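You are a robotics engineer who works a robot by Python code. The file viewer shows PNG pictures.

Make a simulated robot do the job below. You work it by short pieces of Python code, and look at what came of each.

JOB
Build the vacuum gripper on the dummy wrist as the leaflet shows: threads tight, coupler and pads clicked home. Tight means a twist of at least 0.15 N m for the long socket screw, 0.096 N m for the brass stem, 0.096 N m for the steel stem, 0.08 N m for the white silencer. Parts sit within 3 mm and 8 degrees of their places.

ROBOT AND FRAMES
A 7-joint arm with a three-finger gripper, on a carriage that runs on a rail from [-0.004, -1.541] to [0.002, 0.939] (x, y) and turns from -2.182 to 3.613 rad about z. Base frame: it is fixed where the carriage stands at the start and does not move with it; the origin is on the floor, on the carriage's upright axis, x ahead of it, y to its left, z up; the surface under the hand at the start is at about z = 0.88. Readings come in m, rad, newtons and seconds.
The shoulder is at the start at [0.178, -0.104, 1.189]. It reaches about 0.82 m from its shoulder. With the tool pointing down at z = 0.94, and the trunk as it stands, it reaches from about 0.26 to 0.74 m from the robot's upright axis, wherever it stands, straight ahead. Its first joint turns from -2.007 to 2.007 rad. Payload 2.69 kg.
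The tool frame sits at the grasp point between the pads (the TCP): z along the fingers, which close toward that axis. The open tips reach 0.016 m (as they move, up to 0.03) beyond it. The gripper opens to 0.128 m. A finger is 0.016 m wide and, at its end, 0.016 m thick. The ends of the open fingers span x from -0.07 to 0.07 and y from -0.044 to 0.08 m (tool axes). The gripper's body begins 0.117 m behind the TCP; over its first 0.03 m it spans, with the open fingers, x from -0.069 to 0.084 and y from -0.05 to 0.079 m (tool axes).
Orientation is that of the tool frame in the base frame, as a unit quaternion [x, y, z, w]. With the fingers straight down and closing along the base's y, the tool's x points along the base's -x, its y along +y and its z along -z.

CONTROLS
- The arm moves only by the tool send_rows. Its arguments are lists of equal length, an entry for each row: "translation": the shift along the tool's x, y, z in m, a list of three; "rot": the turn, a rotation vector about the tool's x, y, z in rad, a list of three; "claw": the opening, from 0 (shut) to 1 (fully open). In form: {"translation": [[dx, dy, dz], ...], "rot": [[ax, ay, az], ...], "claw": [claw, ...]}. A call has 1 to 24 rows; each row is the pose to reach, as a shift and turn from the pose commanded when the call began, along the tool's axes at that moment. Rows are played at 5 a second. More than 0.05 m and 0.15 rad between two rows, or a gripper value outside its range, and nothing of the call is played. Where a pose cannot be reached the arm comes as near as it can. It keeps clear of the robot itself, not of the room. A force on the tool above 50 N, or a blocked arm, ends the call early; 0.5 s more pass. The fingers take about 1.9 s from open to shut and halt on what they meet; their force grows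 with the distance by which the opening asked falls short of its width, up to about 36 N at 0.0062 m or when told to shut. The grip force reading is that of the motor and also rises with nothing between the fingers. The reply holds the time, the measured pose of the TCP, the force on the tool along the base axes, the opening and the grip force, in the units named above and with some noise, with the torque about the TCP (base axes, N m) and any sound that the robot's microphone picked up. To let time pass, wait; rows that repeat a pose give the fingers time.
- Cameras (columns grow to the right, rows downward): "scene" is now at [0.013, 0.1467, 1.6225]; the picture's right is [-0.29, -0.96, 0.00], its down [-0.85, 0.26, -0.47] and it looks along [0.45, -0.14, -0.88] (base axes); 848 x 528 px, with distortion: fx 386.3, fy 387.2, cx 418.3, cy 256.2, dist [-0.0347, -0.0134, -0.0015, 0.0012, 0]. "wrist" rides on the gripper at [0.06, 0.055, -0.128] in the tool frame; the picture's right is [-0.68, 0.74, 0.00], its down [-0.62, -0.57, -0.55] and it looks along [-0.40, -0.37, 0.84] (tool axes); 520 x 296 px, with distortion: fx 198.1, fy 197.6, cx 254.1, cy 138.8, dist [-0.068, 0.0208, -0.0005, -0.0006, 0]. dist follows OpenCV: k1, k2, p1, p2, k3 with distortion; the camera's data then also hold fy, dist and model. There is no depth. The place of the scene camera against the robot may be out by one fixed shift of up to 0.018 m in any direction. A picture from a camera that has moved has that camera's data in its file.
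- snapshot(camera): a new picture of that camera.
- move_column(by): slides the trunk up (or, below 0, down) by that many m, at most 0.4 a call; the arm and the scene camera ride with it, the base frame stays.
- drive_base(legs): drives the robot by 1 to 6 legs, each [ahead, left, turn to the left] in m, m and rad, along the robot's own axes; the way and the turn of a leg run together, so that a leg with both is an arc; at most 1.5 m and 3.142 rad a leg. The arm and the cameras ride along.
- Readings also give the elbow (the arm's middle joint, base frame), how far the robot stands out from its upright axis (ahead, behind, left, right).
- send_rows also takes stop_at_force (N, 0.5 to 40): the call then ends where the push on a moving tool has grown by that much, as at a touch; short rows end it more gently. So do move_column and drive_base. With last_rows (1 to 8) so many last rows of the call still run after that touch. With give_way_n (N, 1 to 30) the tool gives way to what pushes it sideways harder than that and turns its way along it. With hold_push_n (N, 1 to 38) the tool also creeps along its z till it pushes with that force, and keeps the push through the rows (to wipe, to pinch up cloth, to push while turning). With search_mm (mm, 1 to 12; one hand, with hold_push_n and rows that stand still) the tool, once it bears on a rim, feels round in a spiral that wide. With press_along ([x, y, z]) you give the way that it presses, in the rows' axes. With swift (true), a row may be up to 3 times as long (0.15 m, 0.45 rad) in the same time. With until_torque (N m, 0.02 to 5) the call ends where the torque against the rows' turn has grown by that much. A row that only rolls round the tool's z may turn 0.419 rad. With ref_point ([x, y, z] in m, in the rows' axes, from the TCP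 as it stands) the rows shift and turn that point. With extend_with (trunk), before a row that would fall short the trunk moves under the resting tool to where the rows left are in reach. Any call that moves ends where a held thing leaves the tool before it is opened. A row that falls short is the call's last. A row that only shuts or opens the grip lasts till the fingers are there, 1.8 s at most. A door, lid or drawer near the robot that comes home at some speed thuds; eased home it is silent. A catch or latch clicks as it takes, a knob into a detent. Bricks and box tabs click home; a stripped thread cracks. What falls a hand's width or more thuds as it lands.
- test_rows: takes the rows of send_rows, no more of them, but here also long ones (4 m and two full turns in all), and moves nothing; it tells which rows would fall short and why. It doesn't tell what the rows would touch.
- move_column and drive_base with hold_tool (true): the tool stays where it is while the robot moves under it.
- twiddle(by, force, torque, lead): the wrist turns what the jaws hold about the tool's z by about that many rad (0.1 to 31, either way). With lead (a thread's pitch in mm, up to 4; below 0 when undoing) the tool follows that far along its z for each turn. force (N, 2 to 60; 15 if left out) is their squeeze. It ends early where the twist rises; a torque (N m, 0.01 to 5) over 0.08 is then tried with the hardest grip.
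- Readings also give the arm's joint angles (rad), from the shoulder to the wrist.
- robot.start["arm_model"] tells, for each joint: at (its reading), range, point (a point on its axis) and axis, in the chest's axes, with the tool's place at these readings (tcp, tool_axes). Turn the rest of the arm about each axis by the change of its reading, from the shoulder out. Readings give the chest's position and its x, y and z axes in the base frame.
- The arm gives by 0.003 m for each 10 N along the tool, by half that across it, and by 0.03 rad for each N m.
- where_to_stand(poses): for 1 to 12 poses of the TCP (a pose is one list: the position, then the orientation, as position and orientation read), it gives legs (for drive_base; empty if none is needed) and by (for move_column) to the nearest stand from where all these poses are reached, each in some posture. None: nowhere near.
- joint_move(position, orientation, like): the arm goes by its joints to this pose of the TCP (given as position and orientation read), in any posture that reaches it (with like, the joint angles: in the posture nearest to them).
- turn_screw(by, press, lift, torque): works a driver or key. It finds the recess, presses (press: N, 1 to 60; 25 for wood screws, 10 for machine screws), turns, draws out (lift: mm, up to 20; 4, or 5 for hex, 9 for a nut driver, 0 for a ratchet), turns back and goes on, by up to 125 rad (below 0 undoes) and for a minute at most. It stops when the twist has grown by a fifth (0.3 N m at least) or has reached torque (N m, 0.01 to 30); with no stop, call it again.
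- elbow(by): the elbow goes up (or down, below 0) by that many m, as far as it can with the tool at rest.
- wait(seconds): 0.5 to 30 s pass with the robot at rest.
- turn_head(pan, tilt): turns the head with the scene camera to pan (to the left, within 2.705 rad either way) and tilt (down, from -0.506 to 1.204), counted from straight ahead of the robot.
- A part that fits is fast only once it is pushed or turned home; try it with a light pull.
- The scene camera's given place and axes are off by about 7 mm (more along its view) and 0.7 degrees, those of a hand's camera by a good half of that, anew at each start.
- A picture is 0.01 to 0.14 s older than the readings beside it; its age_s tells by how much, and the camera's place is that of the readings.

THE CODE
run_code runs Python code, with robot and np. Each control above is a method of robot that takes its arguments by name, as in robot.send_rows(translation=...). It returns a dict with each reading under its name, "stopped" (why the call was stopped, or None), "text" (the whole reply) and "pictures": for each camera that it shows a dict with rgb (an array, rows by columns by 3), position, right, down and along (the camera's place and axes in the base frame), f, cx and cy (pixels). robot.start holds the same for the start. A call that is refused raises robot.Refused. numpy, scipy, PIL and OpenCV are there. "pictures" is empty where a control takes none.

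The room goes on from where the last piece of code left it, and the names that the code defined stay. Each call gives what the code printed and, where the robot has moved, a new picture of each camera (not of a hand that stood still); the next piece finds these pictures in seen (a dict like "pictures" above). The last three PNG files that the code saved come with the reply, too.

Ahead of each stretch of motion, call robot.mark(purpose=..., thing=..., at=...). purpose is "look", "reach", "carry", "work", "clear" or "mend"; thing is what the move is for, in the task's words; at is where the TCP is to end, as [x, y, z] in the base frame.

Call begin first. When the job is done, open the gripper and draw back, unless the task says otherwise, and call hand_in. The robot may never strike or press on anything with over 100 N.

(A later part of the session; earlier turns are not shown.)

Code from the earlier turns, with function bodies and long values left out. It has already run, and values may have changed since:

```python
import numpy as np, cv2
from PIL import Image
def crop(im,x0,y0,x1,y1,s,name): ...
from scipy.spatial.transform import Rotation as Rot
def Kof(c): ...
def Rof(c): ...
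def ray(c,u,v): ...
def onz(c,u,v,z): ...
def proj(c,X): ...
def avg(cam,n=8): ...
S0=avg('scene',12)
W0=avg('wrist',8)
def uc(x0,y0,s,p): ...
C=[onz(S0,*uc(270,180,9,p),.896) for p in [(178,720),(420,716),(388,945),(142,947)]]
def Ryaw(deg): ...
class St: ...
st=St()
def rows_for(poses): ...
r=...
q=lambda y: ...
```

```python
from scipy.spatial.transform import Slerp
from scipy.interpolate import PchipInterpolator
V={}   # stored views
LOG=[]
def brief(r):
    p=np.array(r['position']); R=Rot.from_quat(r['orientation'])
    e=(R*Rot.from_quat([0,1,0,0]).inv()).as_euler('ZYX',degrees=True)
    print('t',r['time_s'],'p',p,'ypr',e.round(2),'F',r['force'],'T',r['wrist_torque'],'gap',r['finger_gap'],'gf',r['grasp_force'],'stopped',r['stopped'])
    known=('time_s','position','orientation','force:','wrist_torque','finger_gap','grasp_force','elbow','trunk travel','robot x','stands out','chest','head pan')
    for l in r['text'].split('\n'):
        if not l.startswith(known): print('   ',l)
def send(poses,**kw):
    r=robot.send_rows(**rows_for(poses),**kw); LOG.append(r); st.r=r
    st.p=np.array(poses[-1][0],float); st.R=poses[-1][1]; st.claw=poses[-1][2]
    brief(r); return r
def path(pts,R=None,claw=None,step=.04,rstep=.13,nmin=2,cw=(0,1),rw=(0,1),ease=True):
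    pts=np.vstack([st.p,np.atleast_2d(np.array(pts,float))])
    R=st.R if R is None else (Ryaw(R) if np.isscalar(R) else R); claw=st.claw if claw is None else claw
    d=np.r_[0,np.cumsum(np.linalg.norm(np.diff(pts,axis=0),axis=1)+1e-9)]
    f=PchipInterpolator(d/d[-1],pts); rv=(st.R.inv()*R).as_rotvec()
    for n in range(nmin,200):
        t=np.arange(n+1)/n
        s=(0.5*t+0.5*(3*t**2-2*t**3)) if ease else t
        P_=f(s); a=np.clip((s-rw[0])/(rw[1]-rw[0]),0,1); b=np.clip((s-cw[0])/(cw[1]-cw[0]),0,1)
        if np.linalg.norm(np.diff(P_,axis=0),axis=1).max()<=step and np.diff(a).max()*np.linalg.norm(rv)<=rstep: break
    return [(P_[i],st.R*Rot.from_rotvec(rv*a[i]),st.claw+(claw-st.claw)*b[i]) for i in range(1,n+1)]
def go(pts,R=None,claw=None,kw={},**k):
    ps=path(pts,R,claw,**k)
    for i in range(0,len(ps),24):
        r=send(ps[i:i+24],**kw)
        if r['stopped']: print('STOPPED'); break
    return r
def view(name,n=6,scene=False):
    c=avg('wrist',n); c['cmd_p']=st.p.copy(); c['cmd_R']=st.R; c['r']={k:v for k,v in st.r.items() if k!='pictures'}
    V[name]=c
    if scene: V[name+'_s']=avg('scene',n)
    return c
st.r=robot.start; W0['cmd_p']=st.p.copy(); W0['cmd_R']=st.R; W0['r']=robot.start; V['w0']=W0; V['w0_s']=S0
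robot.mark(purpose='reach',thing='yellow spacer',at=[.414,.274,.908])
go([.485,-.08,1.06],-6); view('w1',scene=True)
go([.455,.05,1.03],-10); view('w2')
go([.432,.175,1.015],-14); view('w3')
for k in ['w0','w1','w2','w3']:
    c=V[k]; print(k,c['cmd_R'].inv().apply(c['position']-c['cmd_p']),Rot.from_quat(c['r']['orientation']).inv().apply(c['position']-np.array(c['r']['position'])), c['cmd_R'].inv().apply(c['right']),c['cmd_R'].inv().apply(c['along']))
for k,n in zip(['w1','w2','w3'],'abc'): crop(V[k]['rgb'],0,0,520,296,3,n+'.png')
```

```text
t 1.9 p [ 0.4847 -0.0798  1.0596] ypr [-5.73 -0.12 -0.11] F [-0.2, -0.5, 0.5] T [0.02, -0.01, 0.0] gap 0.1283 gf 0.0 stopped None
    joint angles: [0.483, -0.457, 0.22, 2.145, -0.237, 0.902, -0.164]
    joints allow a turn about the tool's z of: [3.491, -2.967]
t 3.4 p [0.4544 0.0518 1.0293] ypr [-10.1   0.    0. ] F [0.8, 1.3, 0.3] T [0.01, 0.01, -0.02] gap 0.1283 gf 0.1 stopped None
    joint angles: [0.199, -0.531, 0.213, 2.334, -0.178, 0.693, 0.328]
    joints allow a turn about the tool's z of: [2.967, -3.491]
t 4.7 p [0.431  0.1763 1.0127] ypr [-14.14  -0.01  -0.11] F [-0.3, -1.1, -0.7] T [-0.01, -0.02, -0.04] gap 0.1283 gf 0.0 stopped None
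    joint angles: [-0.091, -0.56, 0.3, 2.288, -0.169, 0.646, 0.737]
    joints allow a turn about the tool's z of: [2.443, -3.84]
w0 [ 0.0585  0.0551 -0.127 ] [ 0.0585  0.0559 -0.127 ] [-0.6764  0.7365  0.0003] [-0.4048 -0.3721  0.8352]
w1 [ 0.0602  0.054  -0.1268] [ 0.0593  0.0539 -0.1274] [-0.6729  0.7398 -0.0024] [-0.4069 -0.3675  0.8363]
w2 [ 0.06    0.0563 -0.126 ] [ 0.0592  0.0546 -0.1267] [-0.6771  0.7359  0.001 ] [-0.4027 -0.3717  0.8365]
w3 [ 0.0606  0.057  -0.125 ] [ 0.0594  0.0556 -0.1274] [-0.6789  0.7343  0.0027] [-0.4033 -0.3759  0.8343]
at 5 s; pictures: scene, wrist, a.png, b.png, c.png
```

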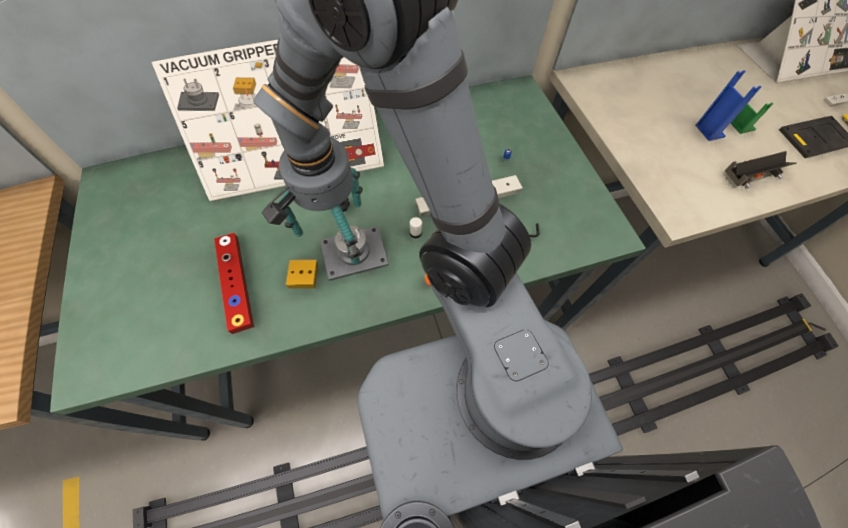

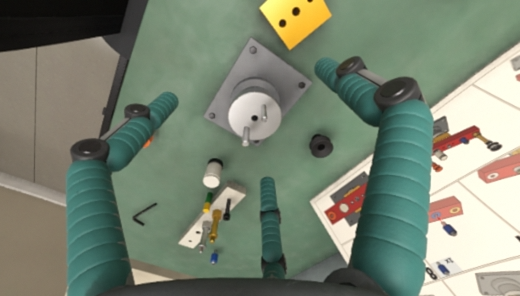

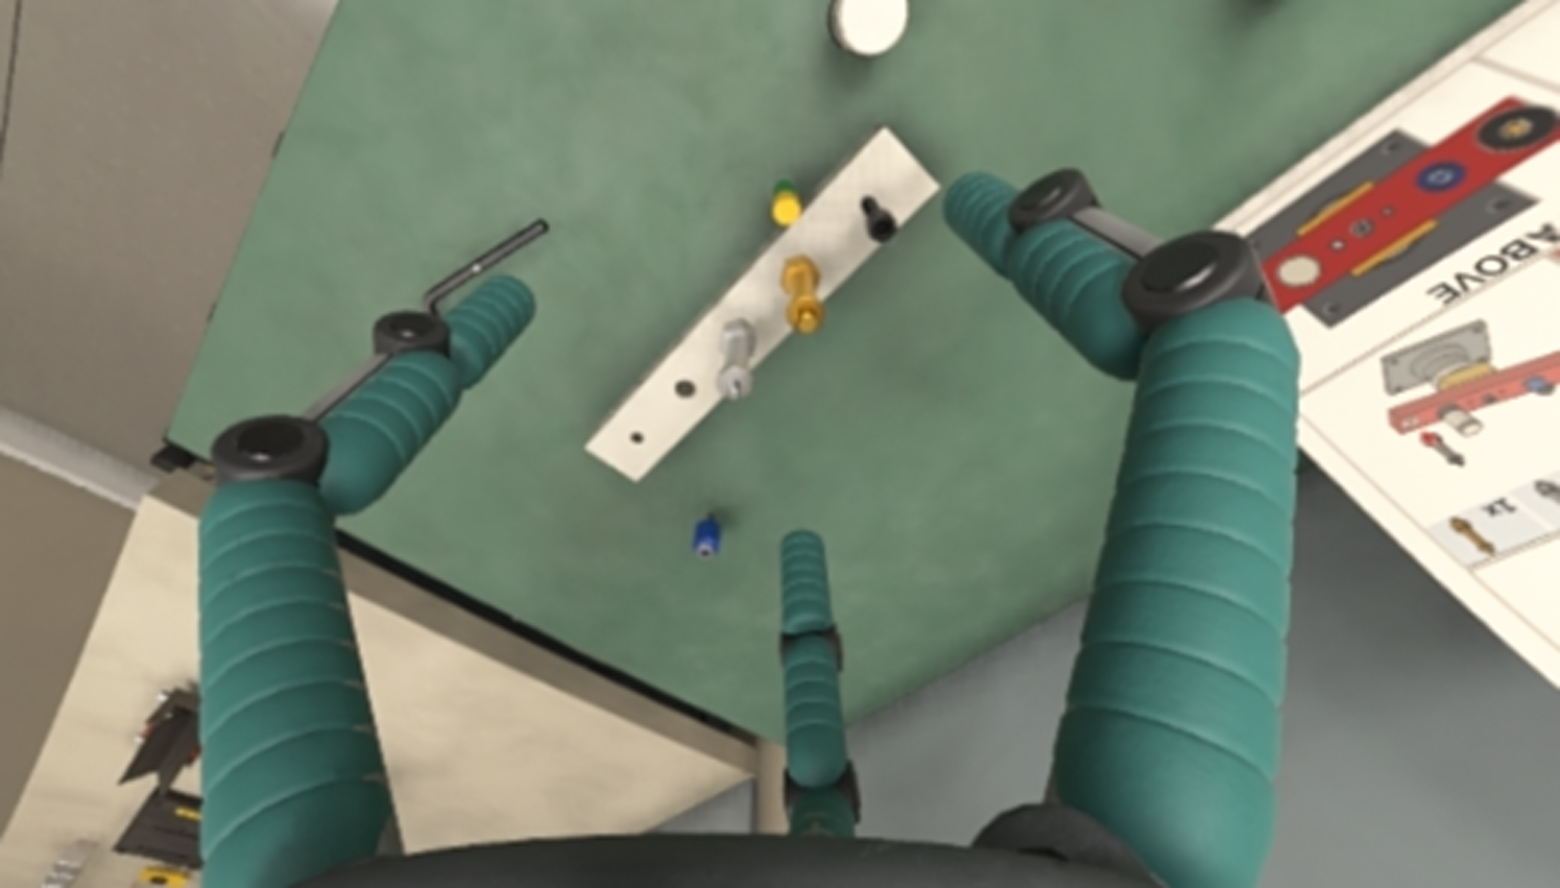

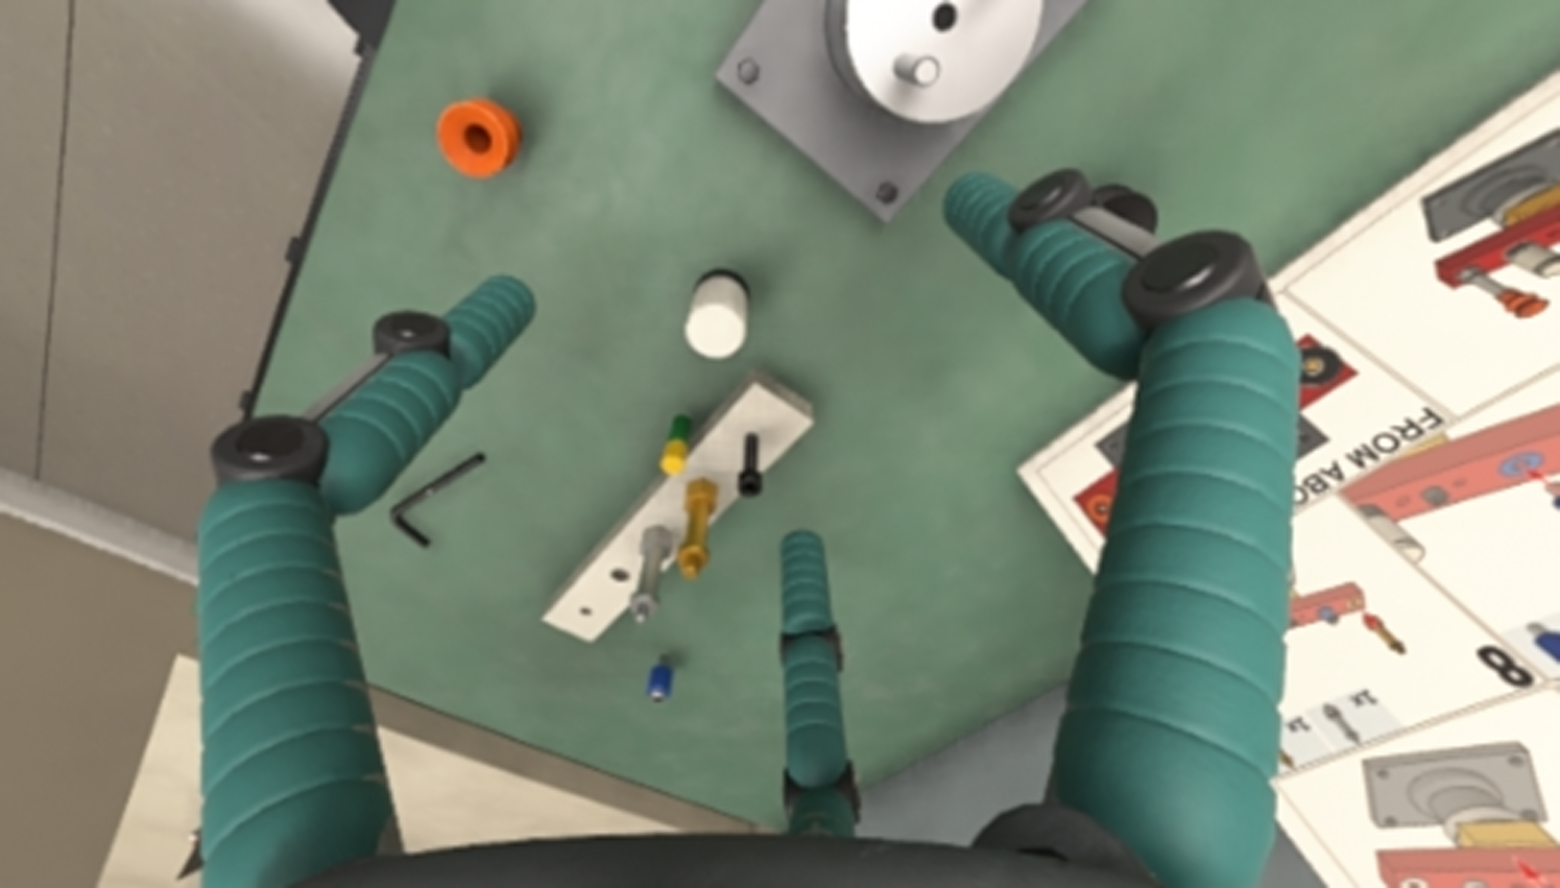

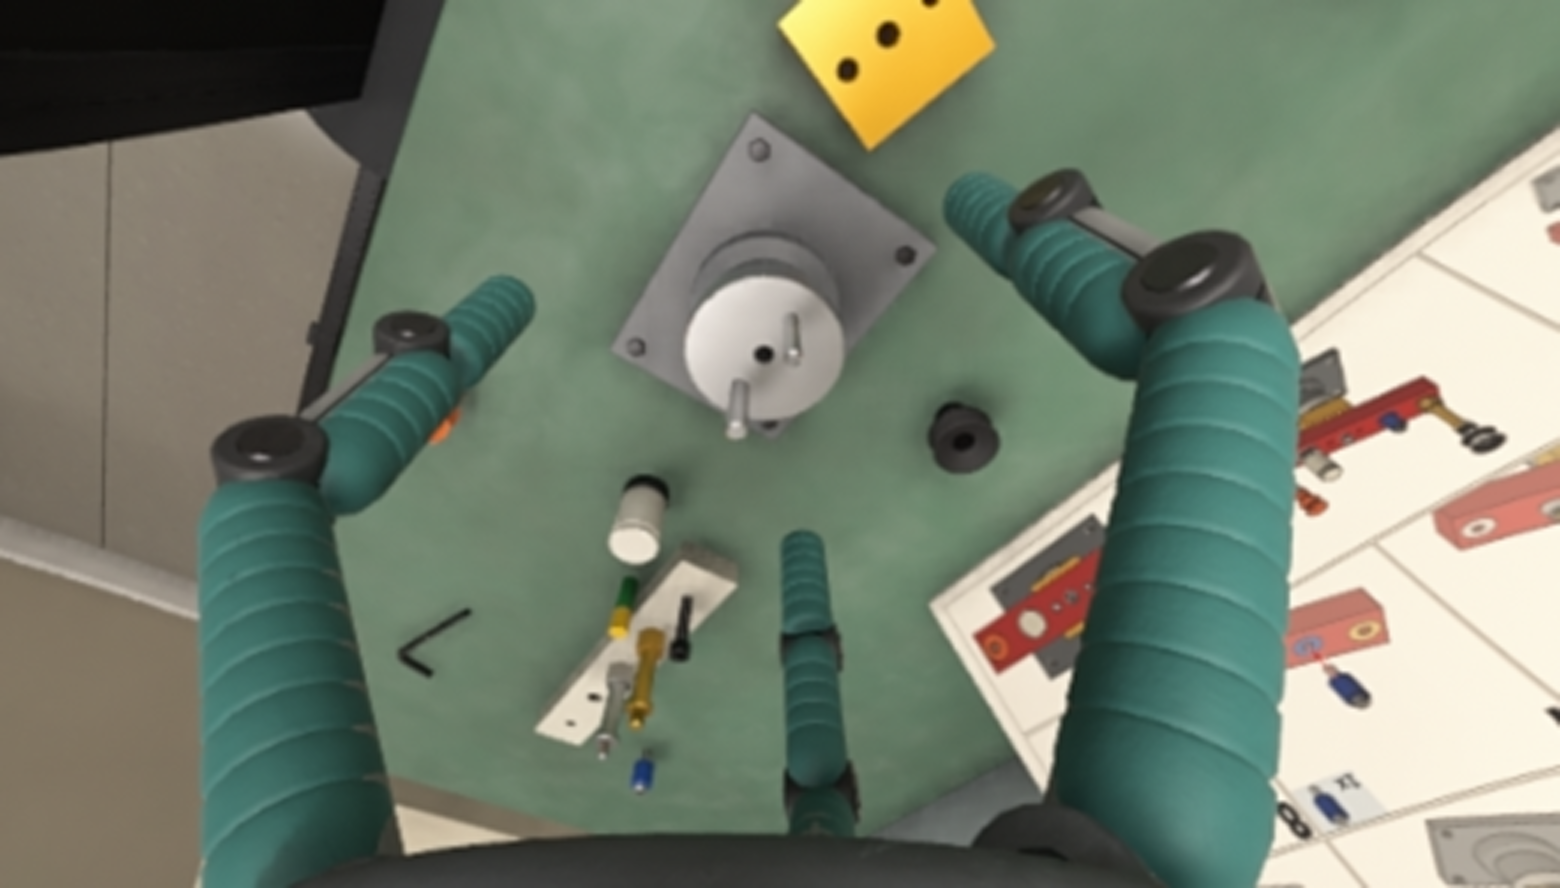

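```python
def u3(p): return ((p[0]+.5)/3-.5,(p[1]+.5)/3-.5)
def tri(obs,cams=None):
    cams=cams or V
    A=np.zeros((3,3));b=np.zeros(3)
    for k,uv in obs.items():
        d=ray(cams[k],*uv); M=np.eye(3)-np.outer(d,d); A+=M; b+=M@cams[k]['position']
    X=np.linalg.solve(A,b)
    return X,{k:(proj(cams[k],X)[0]-uv).round(1).tolist() for k,uv in obs.items()}
F0={'flangehole':dict(w2=(944,16),w3=(764,354)),'thickpin':dict(w2=(926,70),w3=(736,430)),'bolt_fr':dict(w2=(748,71),w3=(636,347)),
'rackh1':dict(w0=(861,63),w1=(685,388),w2=(620,574),w3=(594,697)),'rackh2':dict(w0=(800,121),w1=(637,437),w2=(585,611),w3=(571,723)),
'screw':dict(w1=(881,228),w2=(750,486),w3=(680,653)),'cart':dict(w1=(787,212),w2=(673,464),w3=(618,631)),'sil':dict(w2=(716,329),w3=(633,542)),
'brass':dict(w1=(807,323),w2=(690,573),w3=(636,723)),'steel':dict(w1=(735,391),w2=(641,616),w3=(603,754)),'coup':dict(w0=(844,263),w1=(705,551),w2=(658,697),w3=(641,790))}
for n,o in F0.items(): print(n,*tri({k:u3(v) for k,v in o.items()}))
for p in [(888,34),(848,70),(779,24),(870,150),(995,46)]: print(onz(V['w3'],*u3(p),.896))
for p in [(753,113),(936,246),(612,351)]: print(onz(V['w3'],*u3(p),.888))
```

```text
flangehole [0.4461 0.1557 0.9339] {'w2': [-0.7, -0.5], 'w3': [0.6, 0.3]}
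thickpin [0.4459 0.1378 0.9644] {'w2': [-0.8, -0.5], 'w3': [0.7, 0.4]}
bolt_fr [0.4067 0.1027 0.8824] {'w2': [-0.6, -0.4], 'w3': [0.6, 0.2]}
rackh1 [ 0.514  -0.1816  0.8864] {'w0': [-1.5, -1.4], 'w1': [-0.2, -0.1], 'w2': [0.4, 0.4], 'w3': [1.2, 0.3]}
rackh2 [ 0.5138 -0.2299  0.8859] {'w0': [-1.6, -1.3], 'w1': [-0.0, 0.1], 'w2': [0.8, 0.1], 'w3': [0.8, 0.4]}
screw [ 0.5153 -0.039   0.9284] {'w1': [-0.9, -0.5], 'w2': [-0.1, -0.1], 'w3': [0.7, 0.4]}
cart [ 0.4834 -0.064   0.9107] {'w1': [-1.1, -0.8], 'w2': [-0.1, 0.1], 'w3': [0.9, 0.3]}
sil [0.4555 0.014  0.9133] {'w2': [-0.7, -0.4], 'w3': [0.7, 0.3]}
brass [ 0.5142 -0.0867  0.9509] {'w1': [-1.1, -0.5], 'w2': [0.1, -0.5], 'w3': [0.8, 0.8]}
steel [ 0.5132 -0.1334  0.9501] {'w1': [-1.0, -0.7], 'w2': [0.1, 0.1], 'w3': [0.7, 0.3]}
coup [ 0.5977 -0.2648  0.9036] {'w0': [-1.6, -1.2], 'w1': [0.1, 0.2], 'w2': [0.5, 0.3], 'w3': [0.9, 0.3]}
[0.4228 0.2693 0.896 ]
[0.4179 0.2524 0.896 ]
[0.3892 0.2506 0.896 ]
[0.4415 0.2353 0.896 ]
[0.4568 0.2879 0.896 ]
[0.3974 0.2207 0.888 ]
[0.4913 0.2204 0.888 ]
[0.3968 0.0975 0.888 ]
at 5 s; pictures: none, as the robot has not moved
```

```python
def meas(r=None):
    r=r or st.r
    return np.array(r['position']),Rot.from_quat(r['orientation'])
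robot.mark(purpose='reach',thing='yellow spacer',at=[.414,.277,.908])
go([.421,.24,1.012],-65,claw=.88); view('w4')
go([.414,.277,.975],-106.5,claw=.78); view('w5',scene=True)
for k in ['w4','w5']:
    c=V[k]; print(k,c['cmd_R'].inv().apply(c['position']-c['cmd_p']),Rot.from_quat(c['r']['orientation']).inv().apply(c['position']-np.array(c['r']['position'])), c['cmd_R'].inv().apply(c['right']),c['cmd_R'].inv().apply(c['along']))
for k,n in zip(['w4','w5'],'abc'): crop(V[k]['rgb'],0,0,520,296,3,n+'.png')
```

```text
t 6.9 p [0.4199 0.2399 1.0121] ypr [-64.84   0.     0.  ] F [-0.2, -0.9, -0.9] T [0.02, 0.0, 0.02] gap 0.1133 gf 0.0 stopped None
    joint angles: [-0.33, -0.398, 0.337, 2.231, -0.169, 0.665, 1.686]
    joints allow a turn about the tool's z of: [1.396, -4.712]
t 8.8 p [0.4141 0.2765 0.9755] ypr [-106.42    0.16   -0.02] F [-0.4, -0.5, 0.5] T [-0.01, 0.01, 0.01] gap 0.1001 gf 0.1 stopped None
    joint angles: [-0.449, -0.328, 0.475, 2.208, -0.131, 0.529, 2.496]
    joints allow a turn about the tool's z of: [0.524, -5.585]
w4 [ 0.0579  0.0546 -0.1273] [ 0.0573  0.0558 -0.1272] [-0.6736  0.7391  0.    ] [-0.4049 -0.369   0.8366]
w5 [ 0.0593  0.0554 -0.1282] [ 0.06    0.0552 -0.1276] [-0.6755  0.7373  0.0023] [-0.4026 -0.3715  0.8366]
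at 9 s; pictures: scene, wrist, a.png, b.png
```

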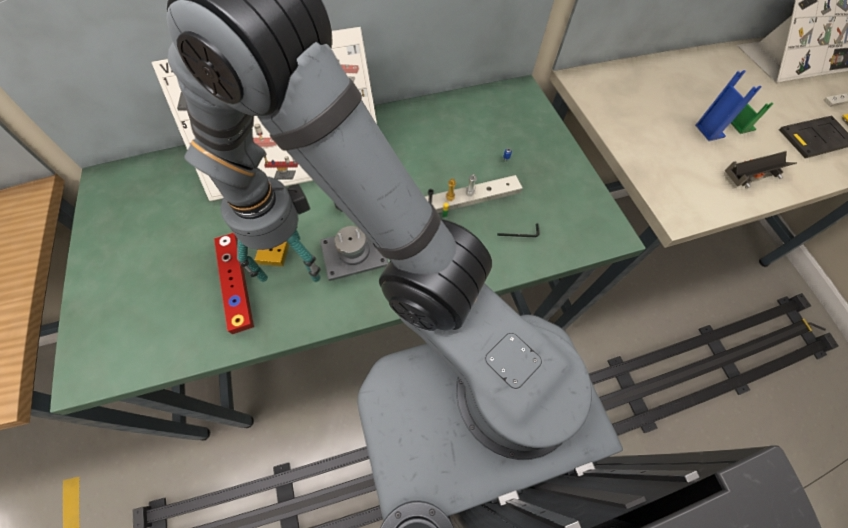

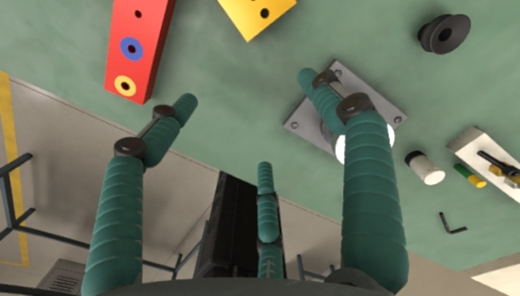

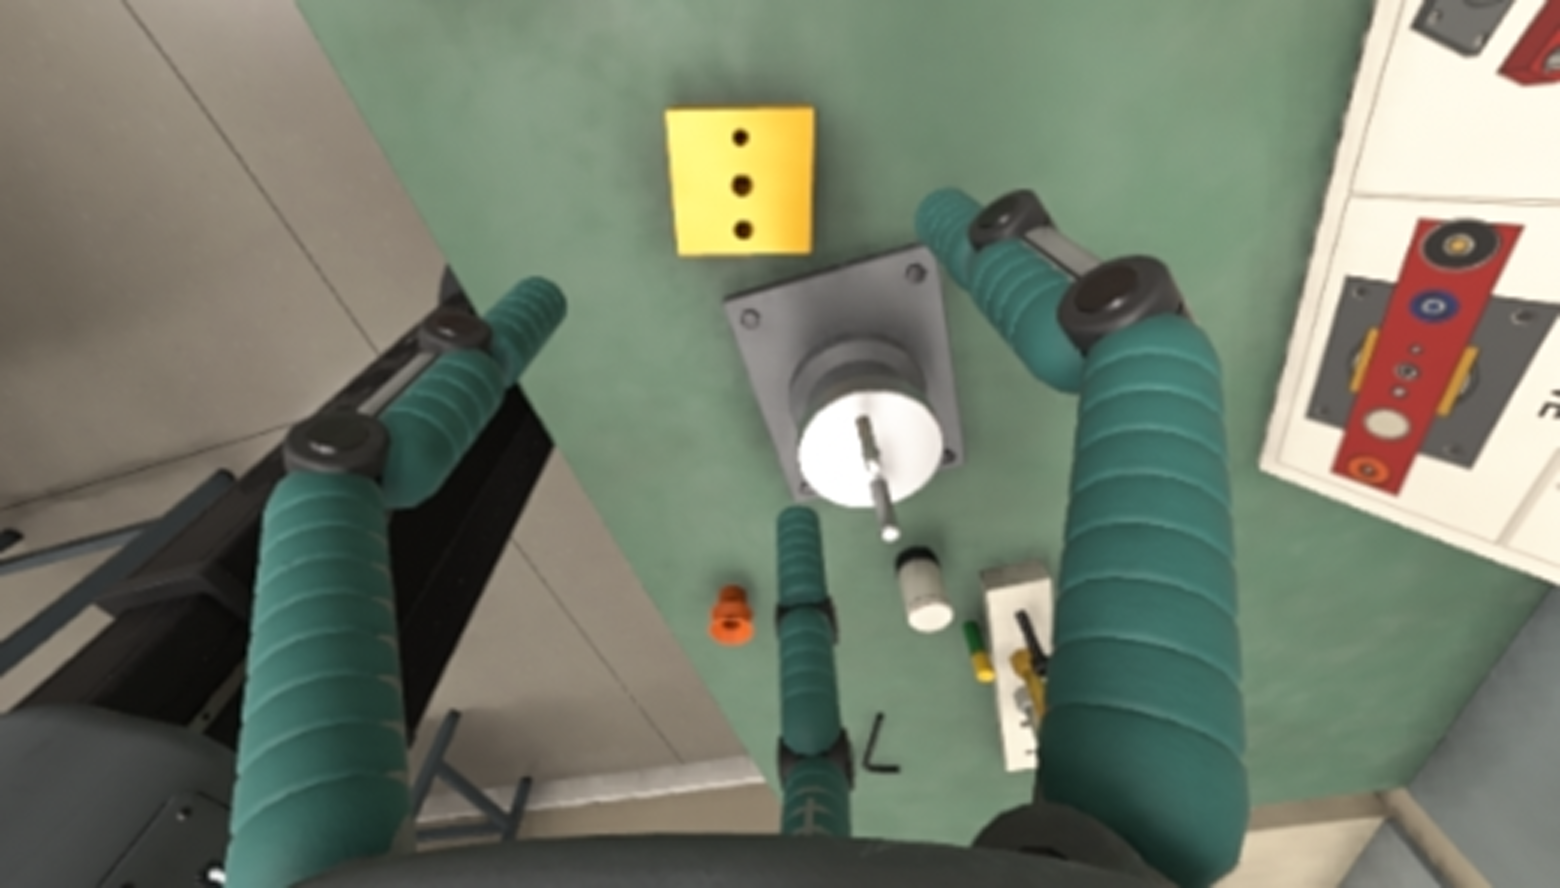

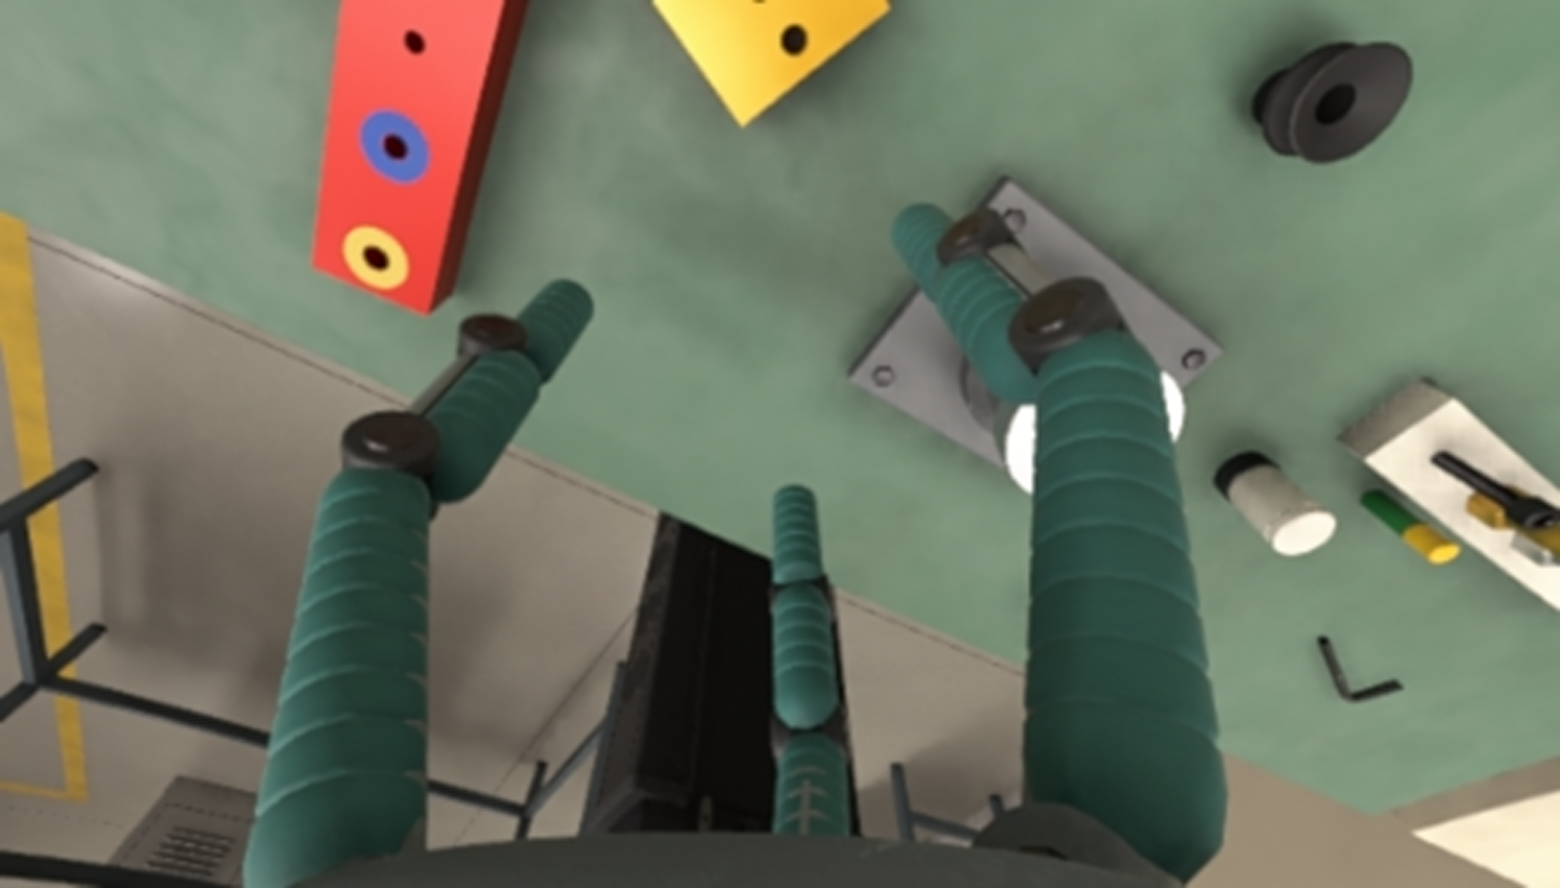

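```python
for p in [(794,40),(743,126),(890,8)]: print(onz(V['w5'],*u3(p),.896))
for p in [(740,137),(742,185),(743,230)]: print(onz(V['w4'],*u3(p),.896))
s=avg('scene',8); w=avg('wrist',4)
crop(s['rgb'],200,180,400,340,6,'a.png')
crop(LOG[-1]['pictures']['wrist']['rgb'],0,0,520,296,2,'b.png')
crop(LOG[-2]['pictures']['scene']['rgb'],200,180,400,340,4,'c.png')
print(LOG[-1]['text'])
```

```text
[0.4882 0.3104 0.896 ]
[0.4596 0.3115 0.896 ]
[0.5099 0.2908 0.896 ]
[0.428  0.2872 0.896 ]
[0.4231 0.2702 0.896 ]
[0.4179 0.2533 0.896 ]
Traceback (most recent call last):
  File "code9", line 6, in <module>
    crop(LOG[-1]['pictures']['wrist']['rgb'],0,0,520,296,2,'b.png')
         ~~~~~~~~~~~~~~~~~~~^^^^^^^^^
KeyError: 'wrist'
at 9 s; pictures: a.png
```

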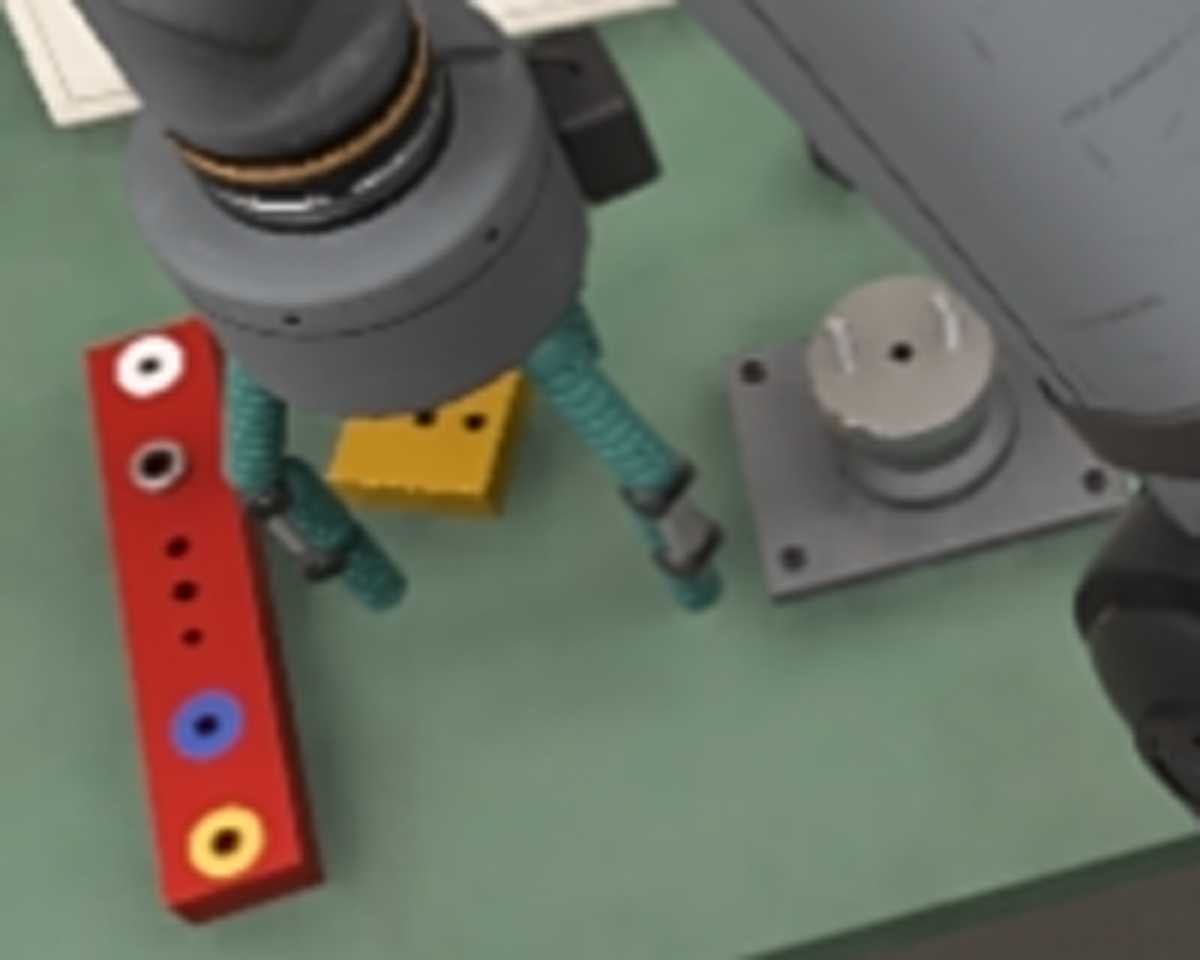

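```python
from scipy.optimize import least_squares
from scipy import ndimage as ndi
def blob(c,uv,rad,sign=-1,ch=None):
    im=c['f32']; g=im.mean(2) if ch is None else im@np.array(ch,float)
    S=8; u,v=uv
    for it in range(2):
        t=np.arange(-rad*S,rad*S+1)/S
        X,Y=np.meshgrid(u+t,v+t); G=sign*ndi.map_coordinates(g,[Y,X],order=3,mode='nearest')
        rr=np.hypot(X-u,Y-v); bg=np.median(G[(rr>rad*.85)&(rr<=rad)]); fg=np.percentile(G[rr<rad*.4],80)
        m=(G>(bg+fg)/2)&(rr<=rad); lab,n=ndi.label(m)
        if n==0: return (u,v)
        best=max(range(1,n+1),key=lambda i:((lab==i)&(rr<rad*.6)).sum()); m=ndi.binary_fill_holes(lab==best)
        u,v=X[m].mean(),Y[m].mean()
    blob.area=m.sum()/S/S
    return (u,v)
def corner(c,uv,w=3):
    g=c['f32'].mean(2).astype(np.float32)
    p=cv2.cornerSubPix(g,np.float32([[uv]]),(w,w),(-1,-1),(3,30,.01))[0,0]
    return tuple(p) if np.hypot(*(p-uv))<1.0 else uv
OB={}
def add(n,kind,rad=5,**o):
    for k,p in o.items():
        uv=u3(p); 
        f={'d':lambda:blob(V[k],uv,rad),'b':lambda:blob(V[k],uv,rad,1),'m':lambda:uv}[kind]()
        if np.hypot(f[0]-uv[0],f[1]-uv[1])>.7: print('far',n,k,uv,f)
        OB.setdefault(n,{})[k]=f
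add('flangehole','d',6,w2=(944,16),w3=(764,354))
add('rackh1','d',5,w0=(861,63),w1=(685,388),w2=(620,574)); add('rackh1','d',3,w3=(594,697))
add('rackh2','d',4,w0=(800,121),w1=(637,437),w2=(585,611),w3=(571,723))
add('sp_c','d',6,w3=(888,34),w4=(742,185)); add('sp_b','d',6,w3=(848,70),w4=(743,230))
add('sp_k1','m',w3=(778,24),w4=(678,255)); add('sp_k2','m',w3=(870,151),w4=(811,253)); add('sp_k3','m',w3=(997,46),w4=(815,107))
add('thickpin','m',w2=(926,70),w3=(736,430),w4=(891,534))
add('thinpin','m',w3=(794,357),w4=(873,468))
add('bolt_fr','m',w2=(748,71),w3=(636,347))
add('bolt_fl','m',w3=(759,150),w4=(750,319),w5=(883,376))
add('bolt_bl','m',w3=(906,256),w4=(916,273),w5=(1015,218))
add('bolt_br','m',w2=(887,193),w5=(1194,359))
add('pl_fl','m',w3=(753,113),w4=(724,300),w5=(849,376))
add('pl_br','m',w2=(886,223),w4=(964,463),w5=(1224,352))
add('pl_bl','m',w3=(937,246),w5=(1008,177))
add('pl_fr','m',w2=(715,75),w3=(611,351))
add('sil','m',w2=(716,329),w3=(633,543),w4=(930,616),w5=(1304,533))
add('cart','m',w1=(787,212),w2=(673,464),w3=(618,632),w4=(986,676),w5=(1443,553))
add('screw','m',w1=(881,228),w2=(750,486),w3=(680,653))
add('rk1','m',w0=(743,130),w1=(584,448),w2=(541,619),w3=(534,731))
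add('rk2','m',w0=(786,179),w1=(637,482),w2=(592,642),w3=(579,745))
add('rk3','m',w1=(885,127),w2=(756,378),w3=(683,558),w4=(984,588),w5=(1364,457))
add('rk4','m',w1=(940,186),w2=(814,421),w3=(737,584),w4=(1050,577),w5=(1452,397))
add('keyend','m',w1=(545,225),w2=(483,457),w3=(469,611),w4=(880,714),w5=(1322,638))
add('keyend2','m',w2=(428,545),w3=(431,675),w4=(899,769),w5=(1400,686))
add('leaf','m',w2=(1016,470),w3=(928,605),w4=(1259,467))
TC0=np.array([.0592,.0551,-.1273]); r_=np.array([-.6757,.7372,0]); a_=np.array([-.4045,-.3712,.8358]); a_-=r_*(a_@r_); a_/=np.linalg.norm(a_); RC0=np.array([r_,np.cross(a_,r_),a_]).T
def toolpose(c):
    R=Rot.from_matrix(Rof(c)@RC0.T); return np.array(c['position'])-R.apply(TC0),R
def mkcam(c,p,R,cal):
    d=dict(c); M=R.as_matrix()@Rot.from_rotvec(cal[3:6]).as_matrix()@RC0
    d['position']=p+R.apply(TC0+cal[:3]); d['right'],d['down'],d['along']=M.T; d['tp']=p; d['tR']=R
    return d
CAL=np.zeros(6); CV={}; PT={}
EXTRA=[]
def ba(verbose=True):
    global CAL
    vs=sorted({k for o in OB.values() for k in o}); ns=[n for n in OB if len(OB[n])>1]
    tp={k:toolpose(V[k]) for k in vs}
    x0=np.r_[CAL,np.zeros(6*len(vs)),np.concatenate([tri(OB[n])[0] for n in ns])]
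    def un(x):
        cams={k:mkcam(V[k],tp[k][0]+x[6+6*i:9+6*i],Rot.from_rotvec(x[9+6*i:12+6*i])*tp[k][1],x[:6]) for i,k in enumerate(vs)}
        return cams,dict(zip(ns,x[6+6*len(vs):].reshape(-1,3)))
    def res(x):
        cams,pts=un(x); e=[x[:3]/.004,x[3:6]/.008,(x[6:6+6*len(vs)].reshape(-1,6)/np.array([.0004]*3+[.0015]*3)).ravel()]
        for k in vs:
            nn=[n for n in ns if k in OB[n]]
            if nn: e.append(((proj(cams[k],[pts[n] for n in nn])-np.array([OB[n][k] for n in nn]))/.25).ravel())
        for f in EXTRA: e.append(np.atleast_1d(f(x[:6],cams,pts)))
        return np.concatenate(e)
    s=least_squares(res,x0,x_scale=.001,loss='soft_l1',f_scale=2.)
    cams,pts=un(s.x); CAL=s.x[:6]; CV.update(cams); PT.update(pts)
    cov=np.linalg.inv(s.jac.T@s.jac); print('cal',CAL,'sd',np.sqrt(np.diag(cov))[:6],'cost',s.cost,len(s.fun)-len(s.x))
    if verbose:
        for i,k in enumerate(vs): print(k,(s.x[6+6*i:12+6*i]*1000).round(2))
        for n in ns: print(n,pts[n],max(np.abs(proj(cams[k],pts[n])[0]-OB[n][k]).max() for k in OB[n]).round(2))
ba()
```

```text
cal [-0.0005  0.0018 -0.0001  0.005   0.0054 -0.01  ] sd [0.0008 0.0006 0.004  0.002  0.0021 0.002 ] cost 39.81249966604217 90
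w0 [-0.2   0.02 -0.02  0.08  0.78  0.11]
w1 [ 0.18  0.08  0.06  0.04 -0.67  0.17]
w2 [ 0.05 -0.18  0.1   0.41 -0.54 -0.6 ]
w3 [ 0.28 -0.05  0.43  0.71  0.26 -0.27]
w4 [-0.49  0.61 -0.07 -1.27  0.34 -0.76]
w5 [ 0.13 -0.4  -0.55  1.28  0.36  1.87]
flangehole [0.4462 0.1569 0.934 ] 0.06
rackh1 [ 0.5151 -0.1805  0.8871] 0.14
rackh2 [ 0.5152 -0.2288  0.8866] 0.13
sp_c [0.4227 0.2708 0.892 ] 0.03
sp_b [0.4177 0.2536 0.8921] 0.01
sp_k1 [0.3883 0.2514 0.8927] 0.13
sp_k2 [0.4422 0.2362 0.8928] 0.05
sp_k3 [0.4575 0.2903 0.8931] 0.25
thickpin [0.4462 0.1391 0.965 ] 0.23
thinpin [0.4458 0.1757 0.9665] 0.07
bolt_fr [0.4069 0.1034 0.8829] 0.07
bolt_fl [0.4069 0.2109 0.8826] 0.26
bolt_bl [0.4855 0.2105 0.8818] 0.29
bolt_br [0.4847 0.1032 0.8823] 0.03
pl_fl [0.3974 0.2208 0.8772] 0.36
pl_br [0.4941 0.0932 0.8802] 0.41
pl_bl [0.4951 0.2216 0.8787] 0.04
pl_fr [0.3974 0.094  0.882 ] 0.15
sil [0.4566 0.0161 0.9159] 0.37
cart [ 0.4844 -0.0624  0.9116] 0.26
screw [ 0.5163 -0.0371  0.9286] 0.16
rk1 [ 0.4954 -0.2588  0.886 ] 0.21
rk2 [ 0.5361 -0.2583  0.8861] 0.13
rk3 [ 0.4959 -0.0071  0.8868] 0.8
rk4 [ 0.5354 -0.0069  0.8879] 0.24
keyend [ 0.4023 -0.1601  0.8707] 0.3
keyend2 [ 0.4024 -0.2534  0.8738] 0.25
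leaf [0.6629 0.0351 0.8746] 0.29
at 9 s; pictures: none, as the robot has not moved
```

```python
def toolcam(c=None): return mkcam(c or V['w0'],np.zeros(3),Rot.identity(),CAL)
def cc(k):
    return CV[k] if k in CV else mkcam(V[k],*toolpose(V[k]),CAL)
def show(c,box,s,name,polys=[],pts=[],gain=1.0,gamma=1.0):
    x0,y0,x1,y1=[int(v) for v in box]; x0=max(x0,0); y0=max(y0,0)
    src=c['f32'] if 'f32' in c else c['rgb'].astype(np.float32)
    im=cv2.resize(src[y0:y1,x0:x1],None,fx=s,fy=s,interpolation=cv2.INTER_CUBIC)
    im=np.ascontiguousarray(np.clip(255*(np.clip(im,0,255)/255)**gamma*gain,0,255).astype(np.uint8))
    f=lambda X:((proj(c,X)-[x0,y0]+.5)*s-.5)
    for pl in polys: cv2.polylines(im,[np.round(f(pl)*16).astype(np.int32)],False,(255,0,255),1,cv2.LINE_AA,4)
    for p in pts: cv2.drawMarker(im,tuple(int(round(v)) for v in f(p)[0]),(0,255,255),cv2.MARKER_CROSS,12,1)
    if name: Image.fromarray(im).save(name)
    return im
def circ(p,r,n=40):
    t=np.linspace(0,2*np.pi,n+1); return np.array(p)+r*np.c_[np.cos(t),np.sin(t),0*t]
def sph(c,p,r):
    d=np.array(p)-c['position']; d/=np.linalg.norm(d); a=np.cross(d,[1,0,0]); a/=np.linalg.norm(a); b=np.cross(d,a)
    t=np.linspace(0,2*np.pi,41)[:,None]; return np.array(p)+r*(a*np.cos(t)+b*np.sin(t))
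FD=[np.array([np.cos(a),np.sin(a),0]) for a in np.radians([90,-30,210])]
ims=[]
for k,g,z in [('w1',.1283,.008),('w5',.1001,.016)]:
    c=toolcam(V[k]); row=[]
    for d in FD:
        p=d*(g/2+.008)+[0,0,z]; u,v=proj(c,p)[0]
        row.append(show(c,(int(u)-25,int(v)-25,int(u)+25,int(v)+25),10,None,[sph(c,p,.008)],[p])); print(k,int(u)-25,int(v)-25)
    ims.append(np.hstack(row))
Image.fromarray(np.vstack(ims)).save('a.png')
```

```text
w1 305 45
w1 134 80
w1 241 166
w5 285 55
w5 156 81
w5 239 151
at 9 s; pictures: a.png
```

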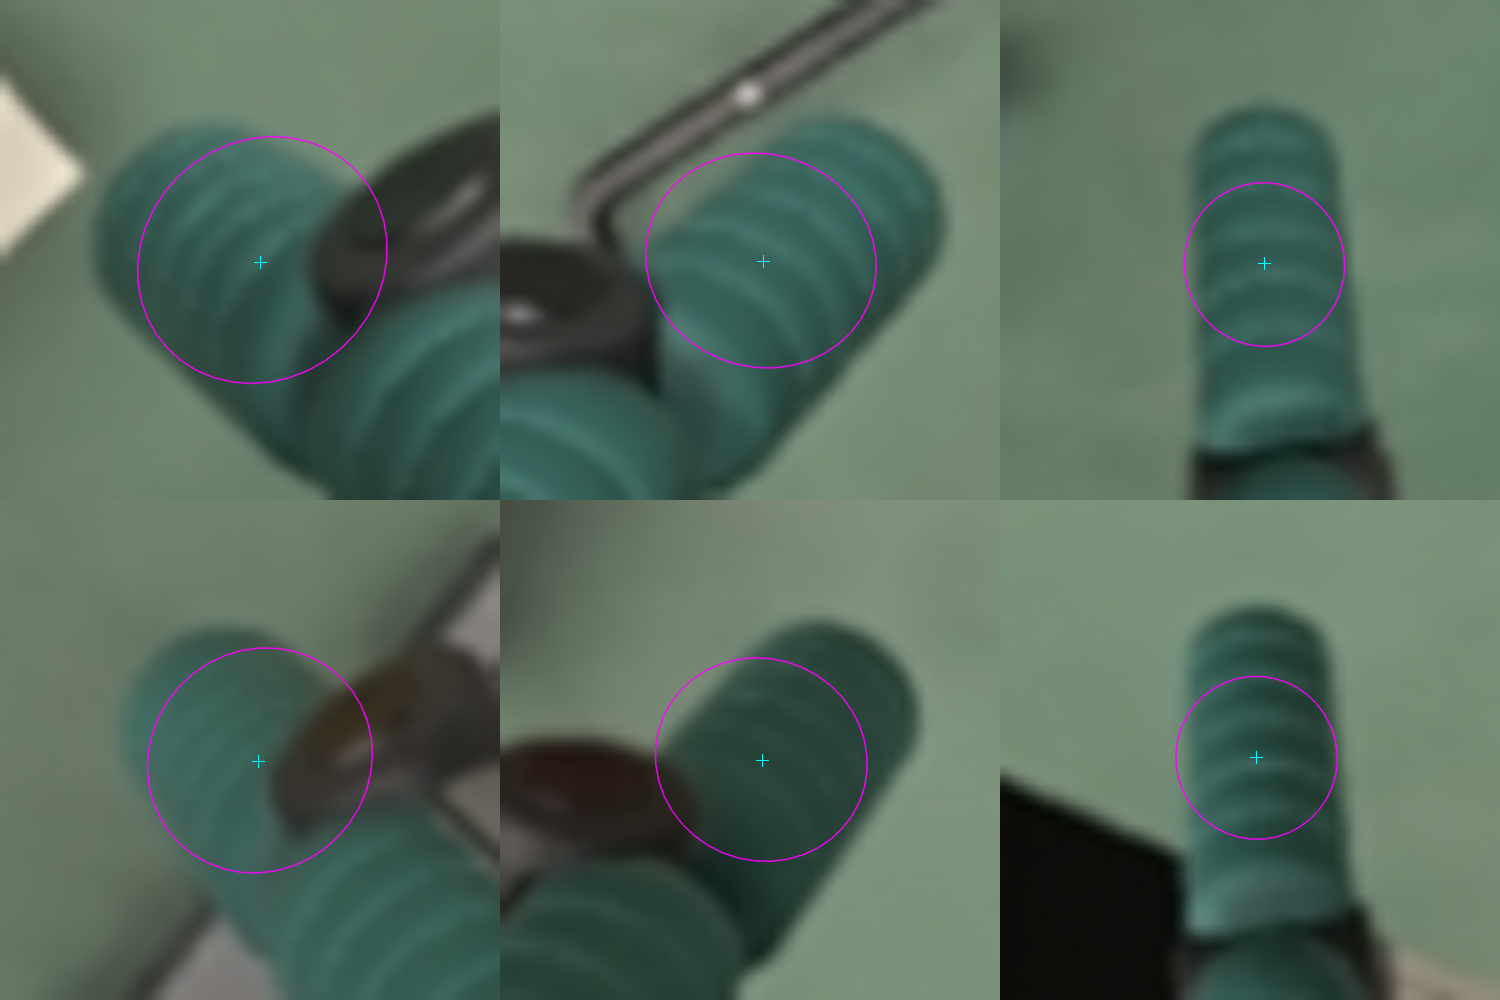

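```python
edge={'w1':[((305,45),[(95,230),(110,175),(150,135),(205,120),(255,128),(105,285)]),((134,80),[(790-500,127),(835-500,116),(890-500,130),(930-500,172),(945-500,220),(933-500,260)]),((241,166),[(192,160),(205,125),(262,104),(318,125),(335,160)])],
'w5':[((285,55),[(122,230),(135,180),(170,140),(222,125),(270,135),(133,275)]),((156,81),[(270,135),(315,120),(365,135),(402,170),(918,218),(908,260)]),((239,151),[(186,165),(200,128),(257,104),(312,128),(329,165)])]}
ims=[]
for k in edge:
    c=toolcam(V[k])
    def res(x):
        e=[]
        for d,(o,ps) in zip(FD,edge[k]):
            for p in ps:
                X=onz(c,*uc(*o,10,p),x[1]); e.append(np.linalg.norm((X-d*x[0])[:2]-x[3:5])-x[2])
        return np.array(e)*1000
    s=least_squares(res,[.07,.02,.007,0,0],x_scale=.001); print(k,s.x,np.abs(s.fun).max())
    row=[]
    for d,(o,ps) in zip(FD,edge[k]):
        p=d*s.x[0]+[s.x[3],s.x[4],s.x[1]]
        row.append(show(c,(o[0],o[1],o[0]+50,o[1]+50),10,None,[circ(p,s.x[2]),circ(p-[0,0,.02],.008)],[p]))
    ims.append(np.hstack(row))
Image.fromarray(np.vstack(ims)).save('a.png')
```

```text
w1 [-0.     -0.1274  0.      0.0587  0.0569] 7.45472601192561e-06
w5 [ 0.     -0.1274  0.      0.0587  0.0569] 4.100657148627814e-06
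at 9 s; pictures: a.png
```

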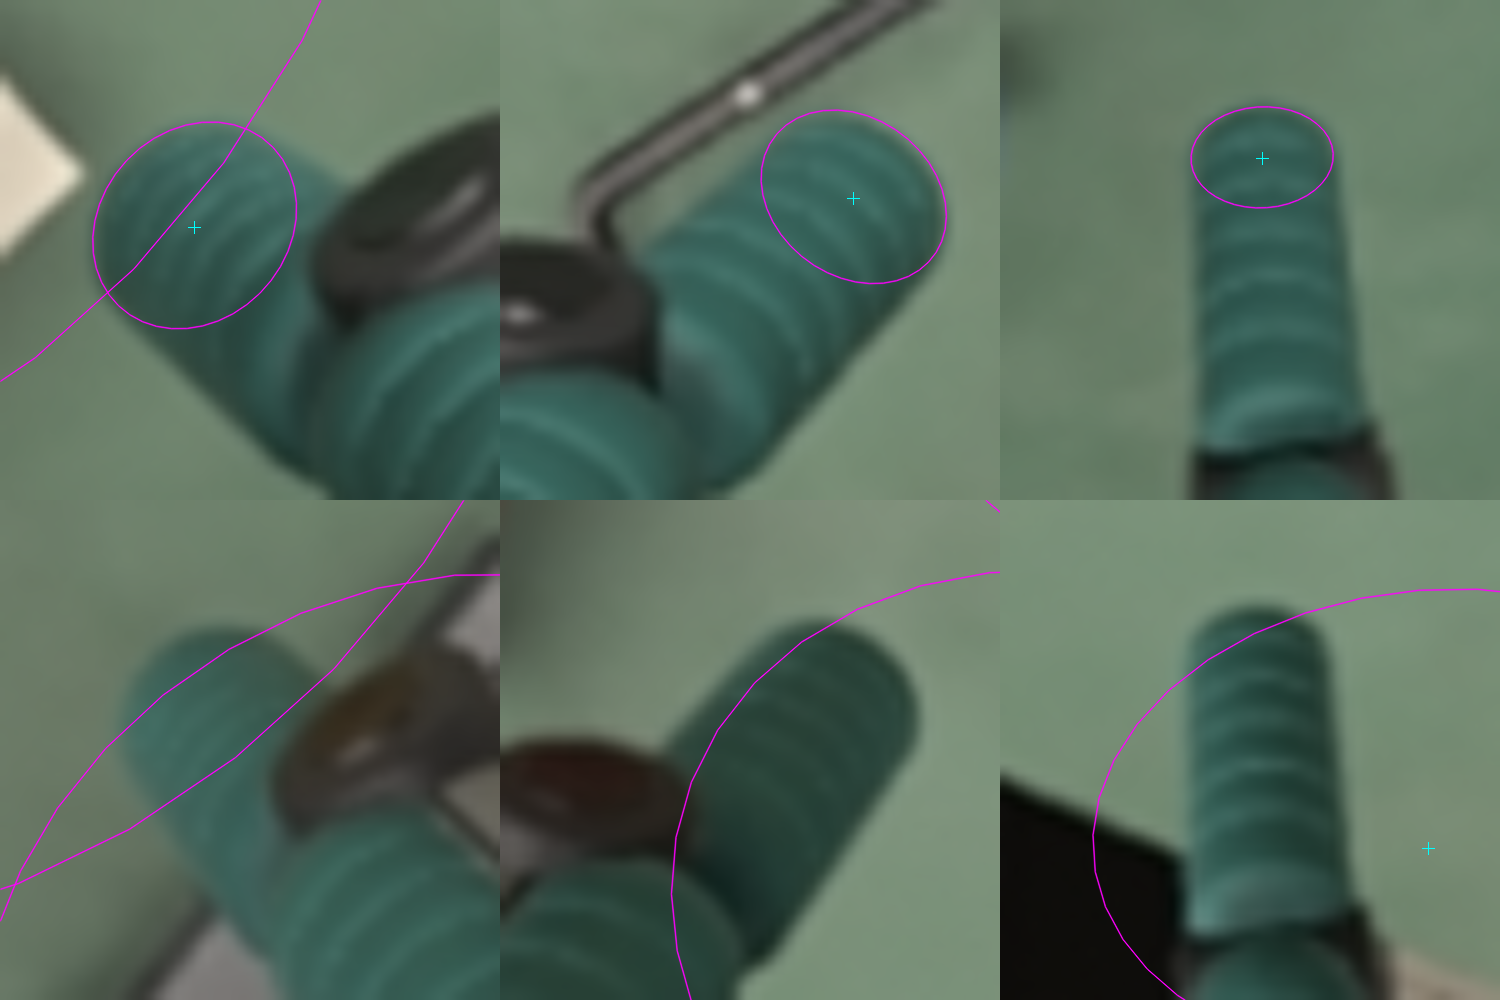

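```python
for k,g in [('w1',.1283),('w5',.1001)]:
    c=toolcam(V[k])
    def res(x):
        e=[]
        for d,(o,ps) in zip(FD,edge[k]):
            for p in ps:
                p=(p[0]%500,p[1])
                X=onz(c,*uc(*o,10,p),x[1]); e.append(np.linalg.norm((X-d*x[0])[:2]-x[3:5])-x[2])
        return np.array(e)*1000
    s=least_squares(lambda y:res(np.r_[g/2+.008,y]),[.02,.007,0,0],x_scale=.001); print(k,'r fixed: z,rho,dx,dy',s.x,np.abs(s.fun).max())
    s=least_squares(lambda y:res(np.r_[y,0,0]),[.07,.02,.007],x_scale=.001); print(k,'r,z,rho',s.x,np.abs(s.fun).max())
```

```text
w1 r fixed: z,rho,dx,dy [ 0.0241  0.0076 -0.0015 -0.0006] 0.538820846045538
w1 r,z,rho [0.0708 0.0213 0.0075] 0.8702944268150093
w5 r fixed: z,rho,dx,dy [ 0.0321  0.0076 -0.0017 -0.0007] 0.4681252401766848
w5 r,z,rho [0.0568 0.0288 0.0075] 0.8802315844016646
at 9 s; pictures: none, as the robot has not moved
```

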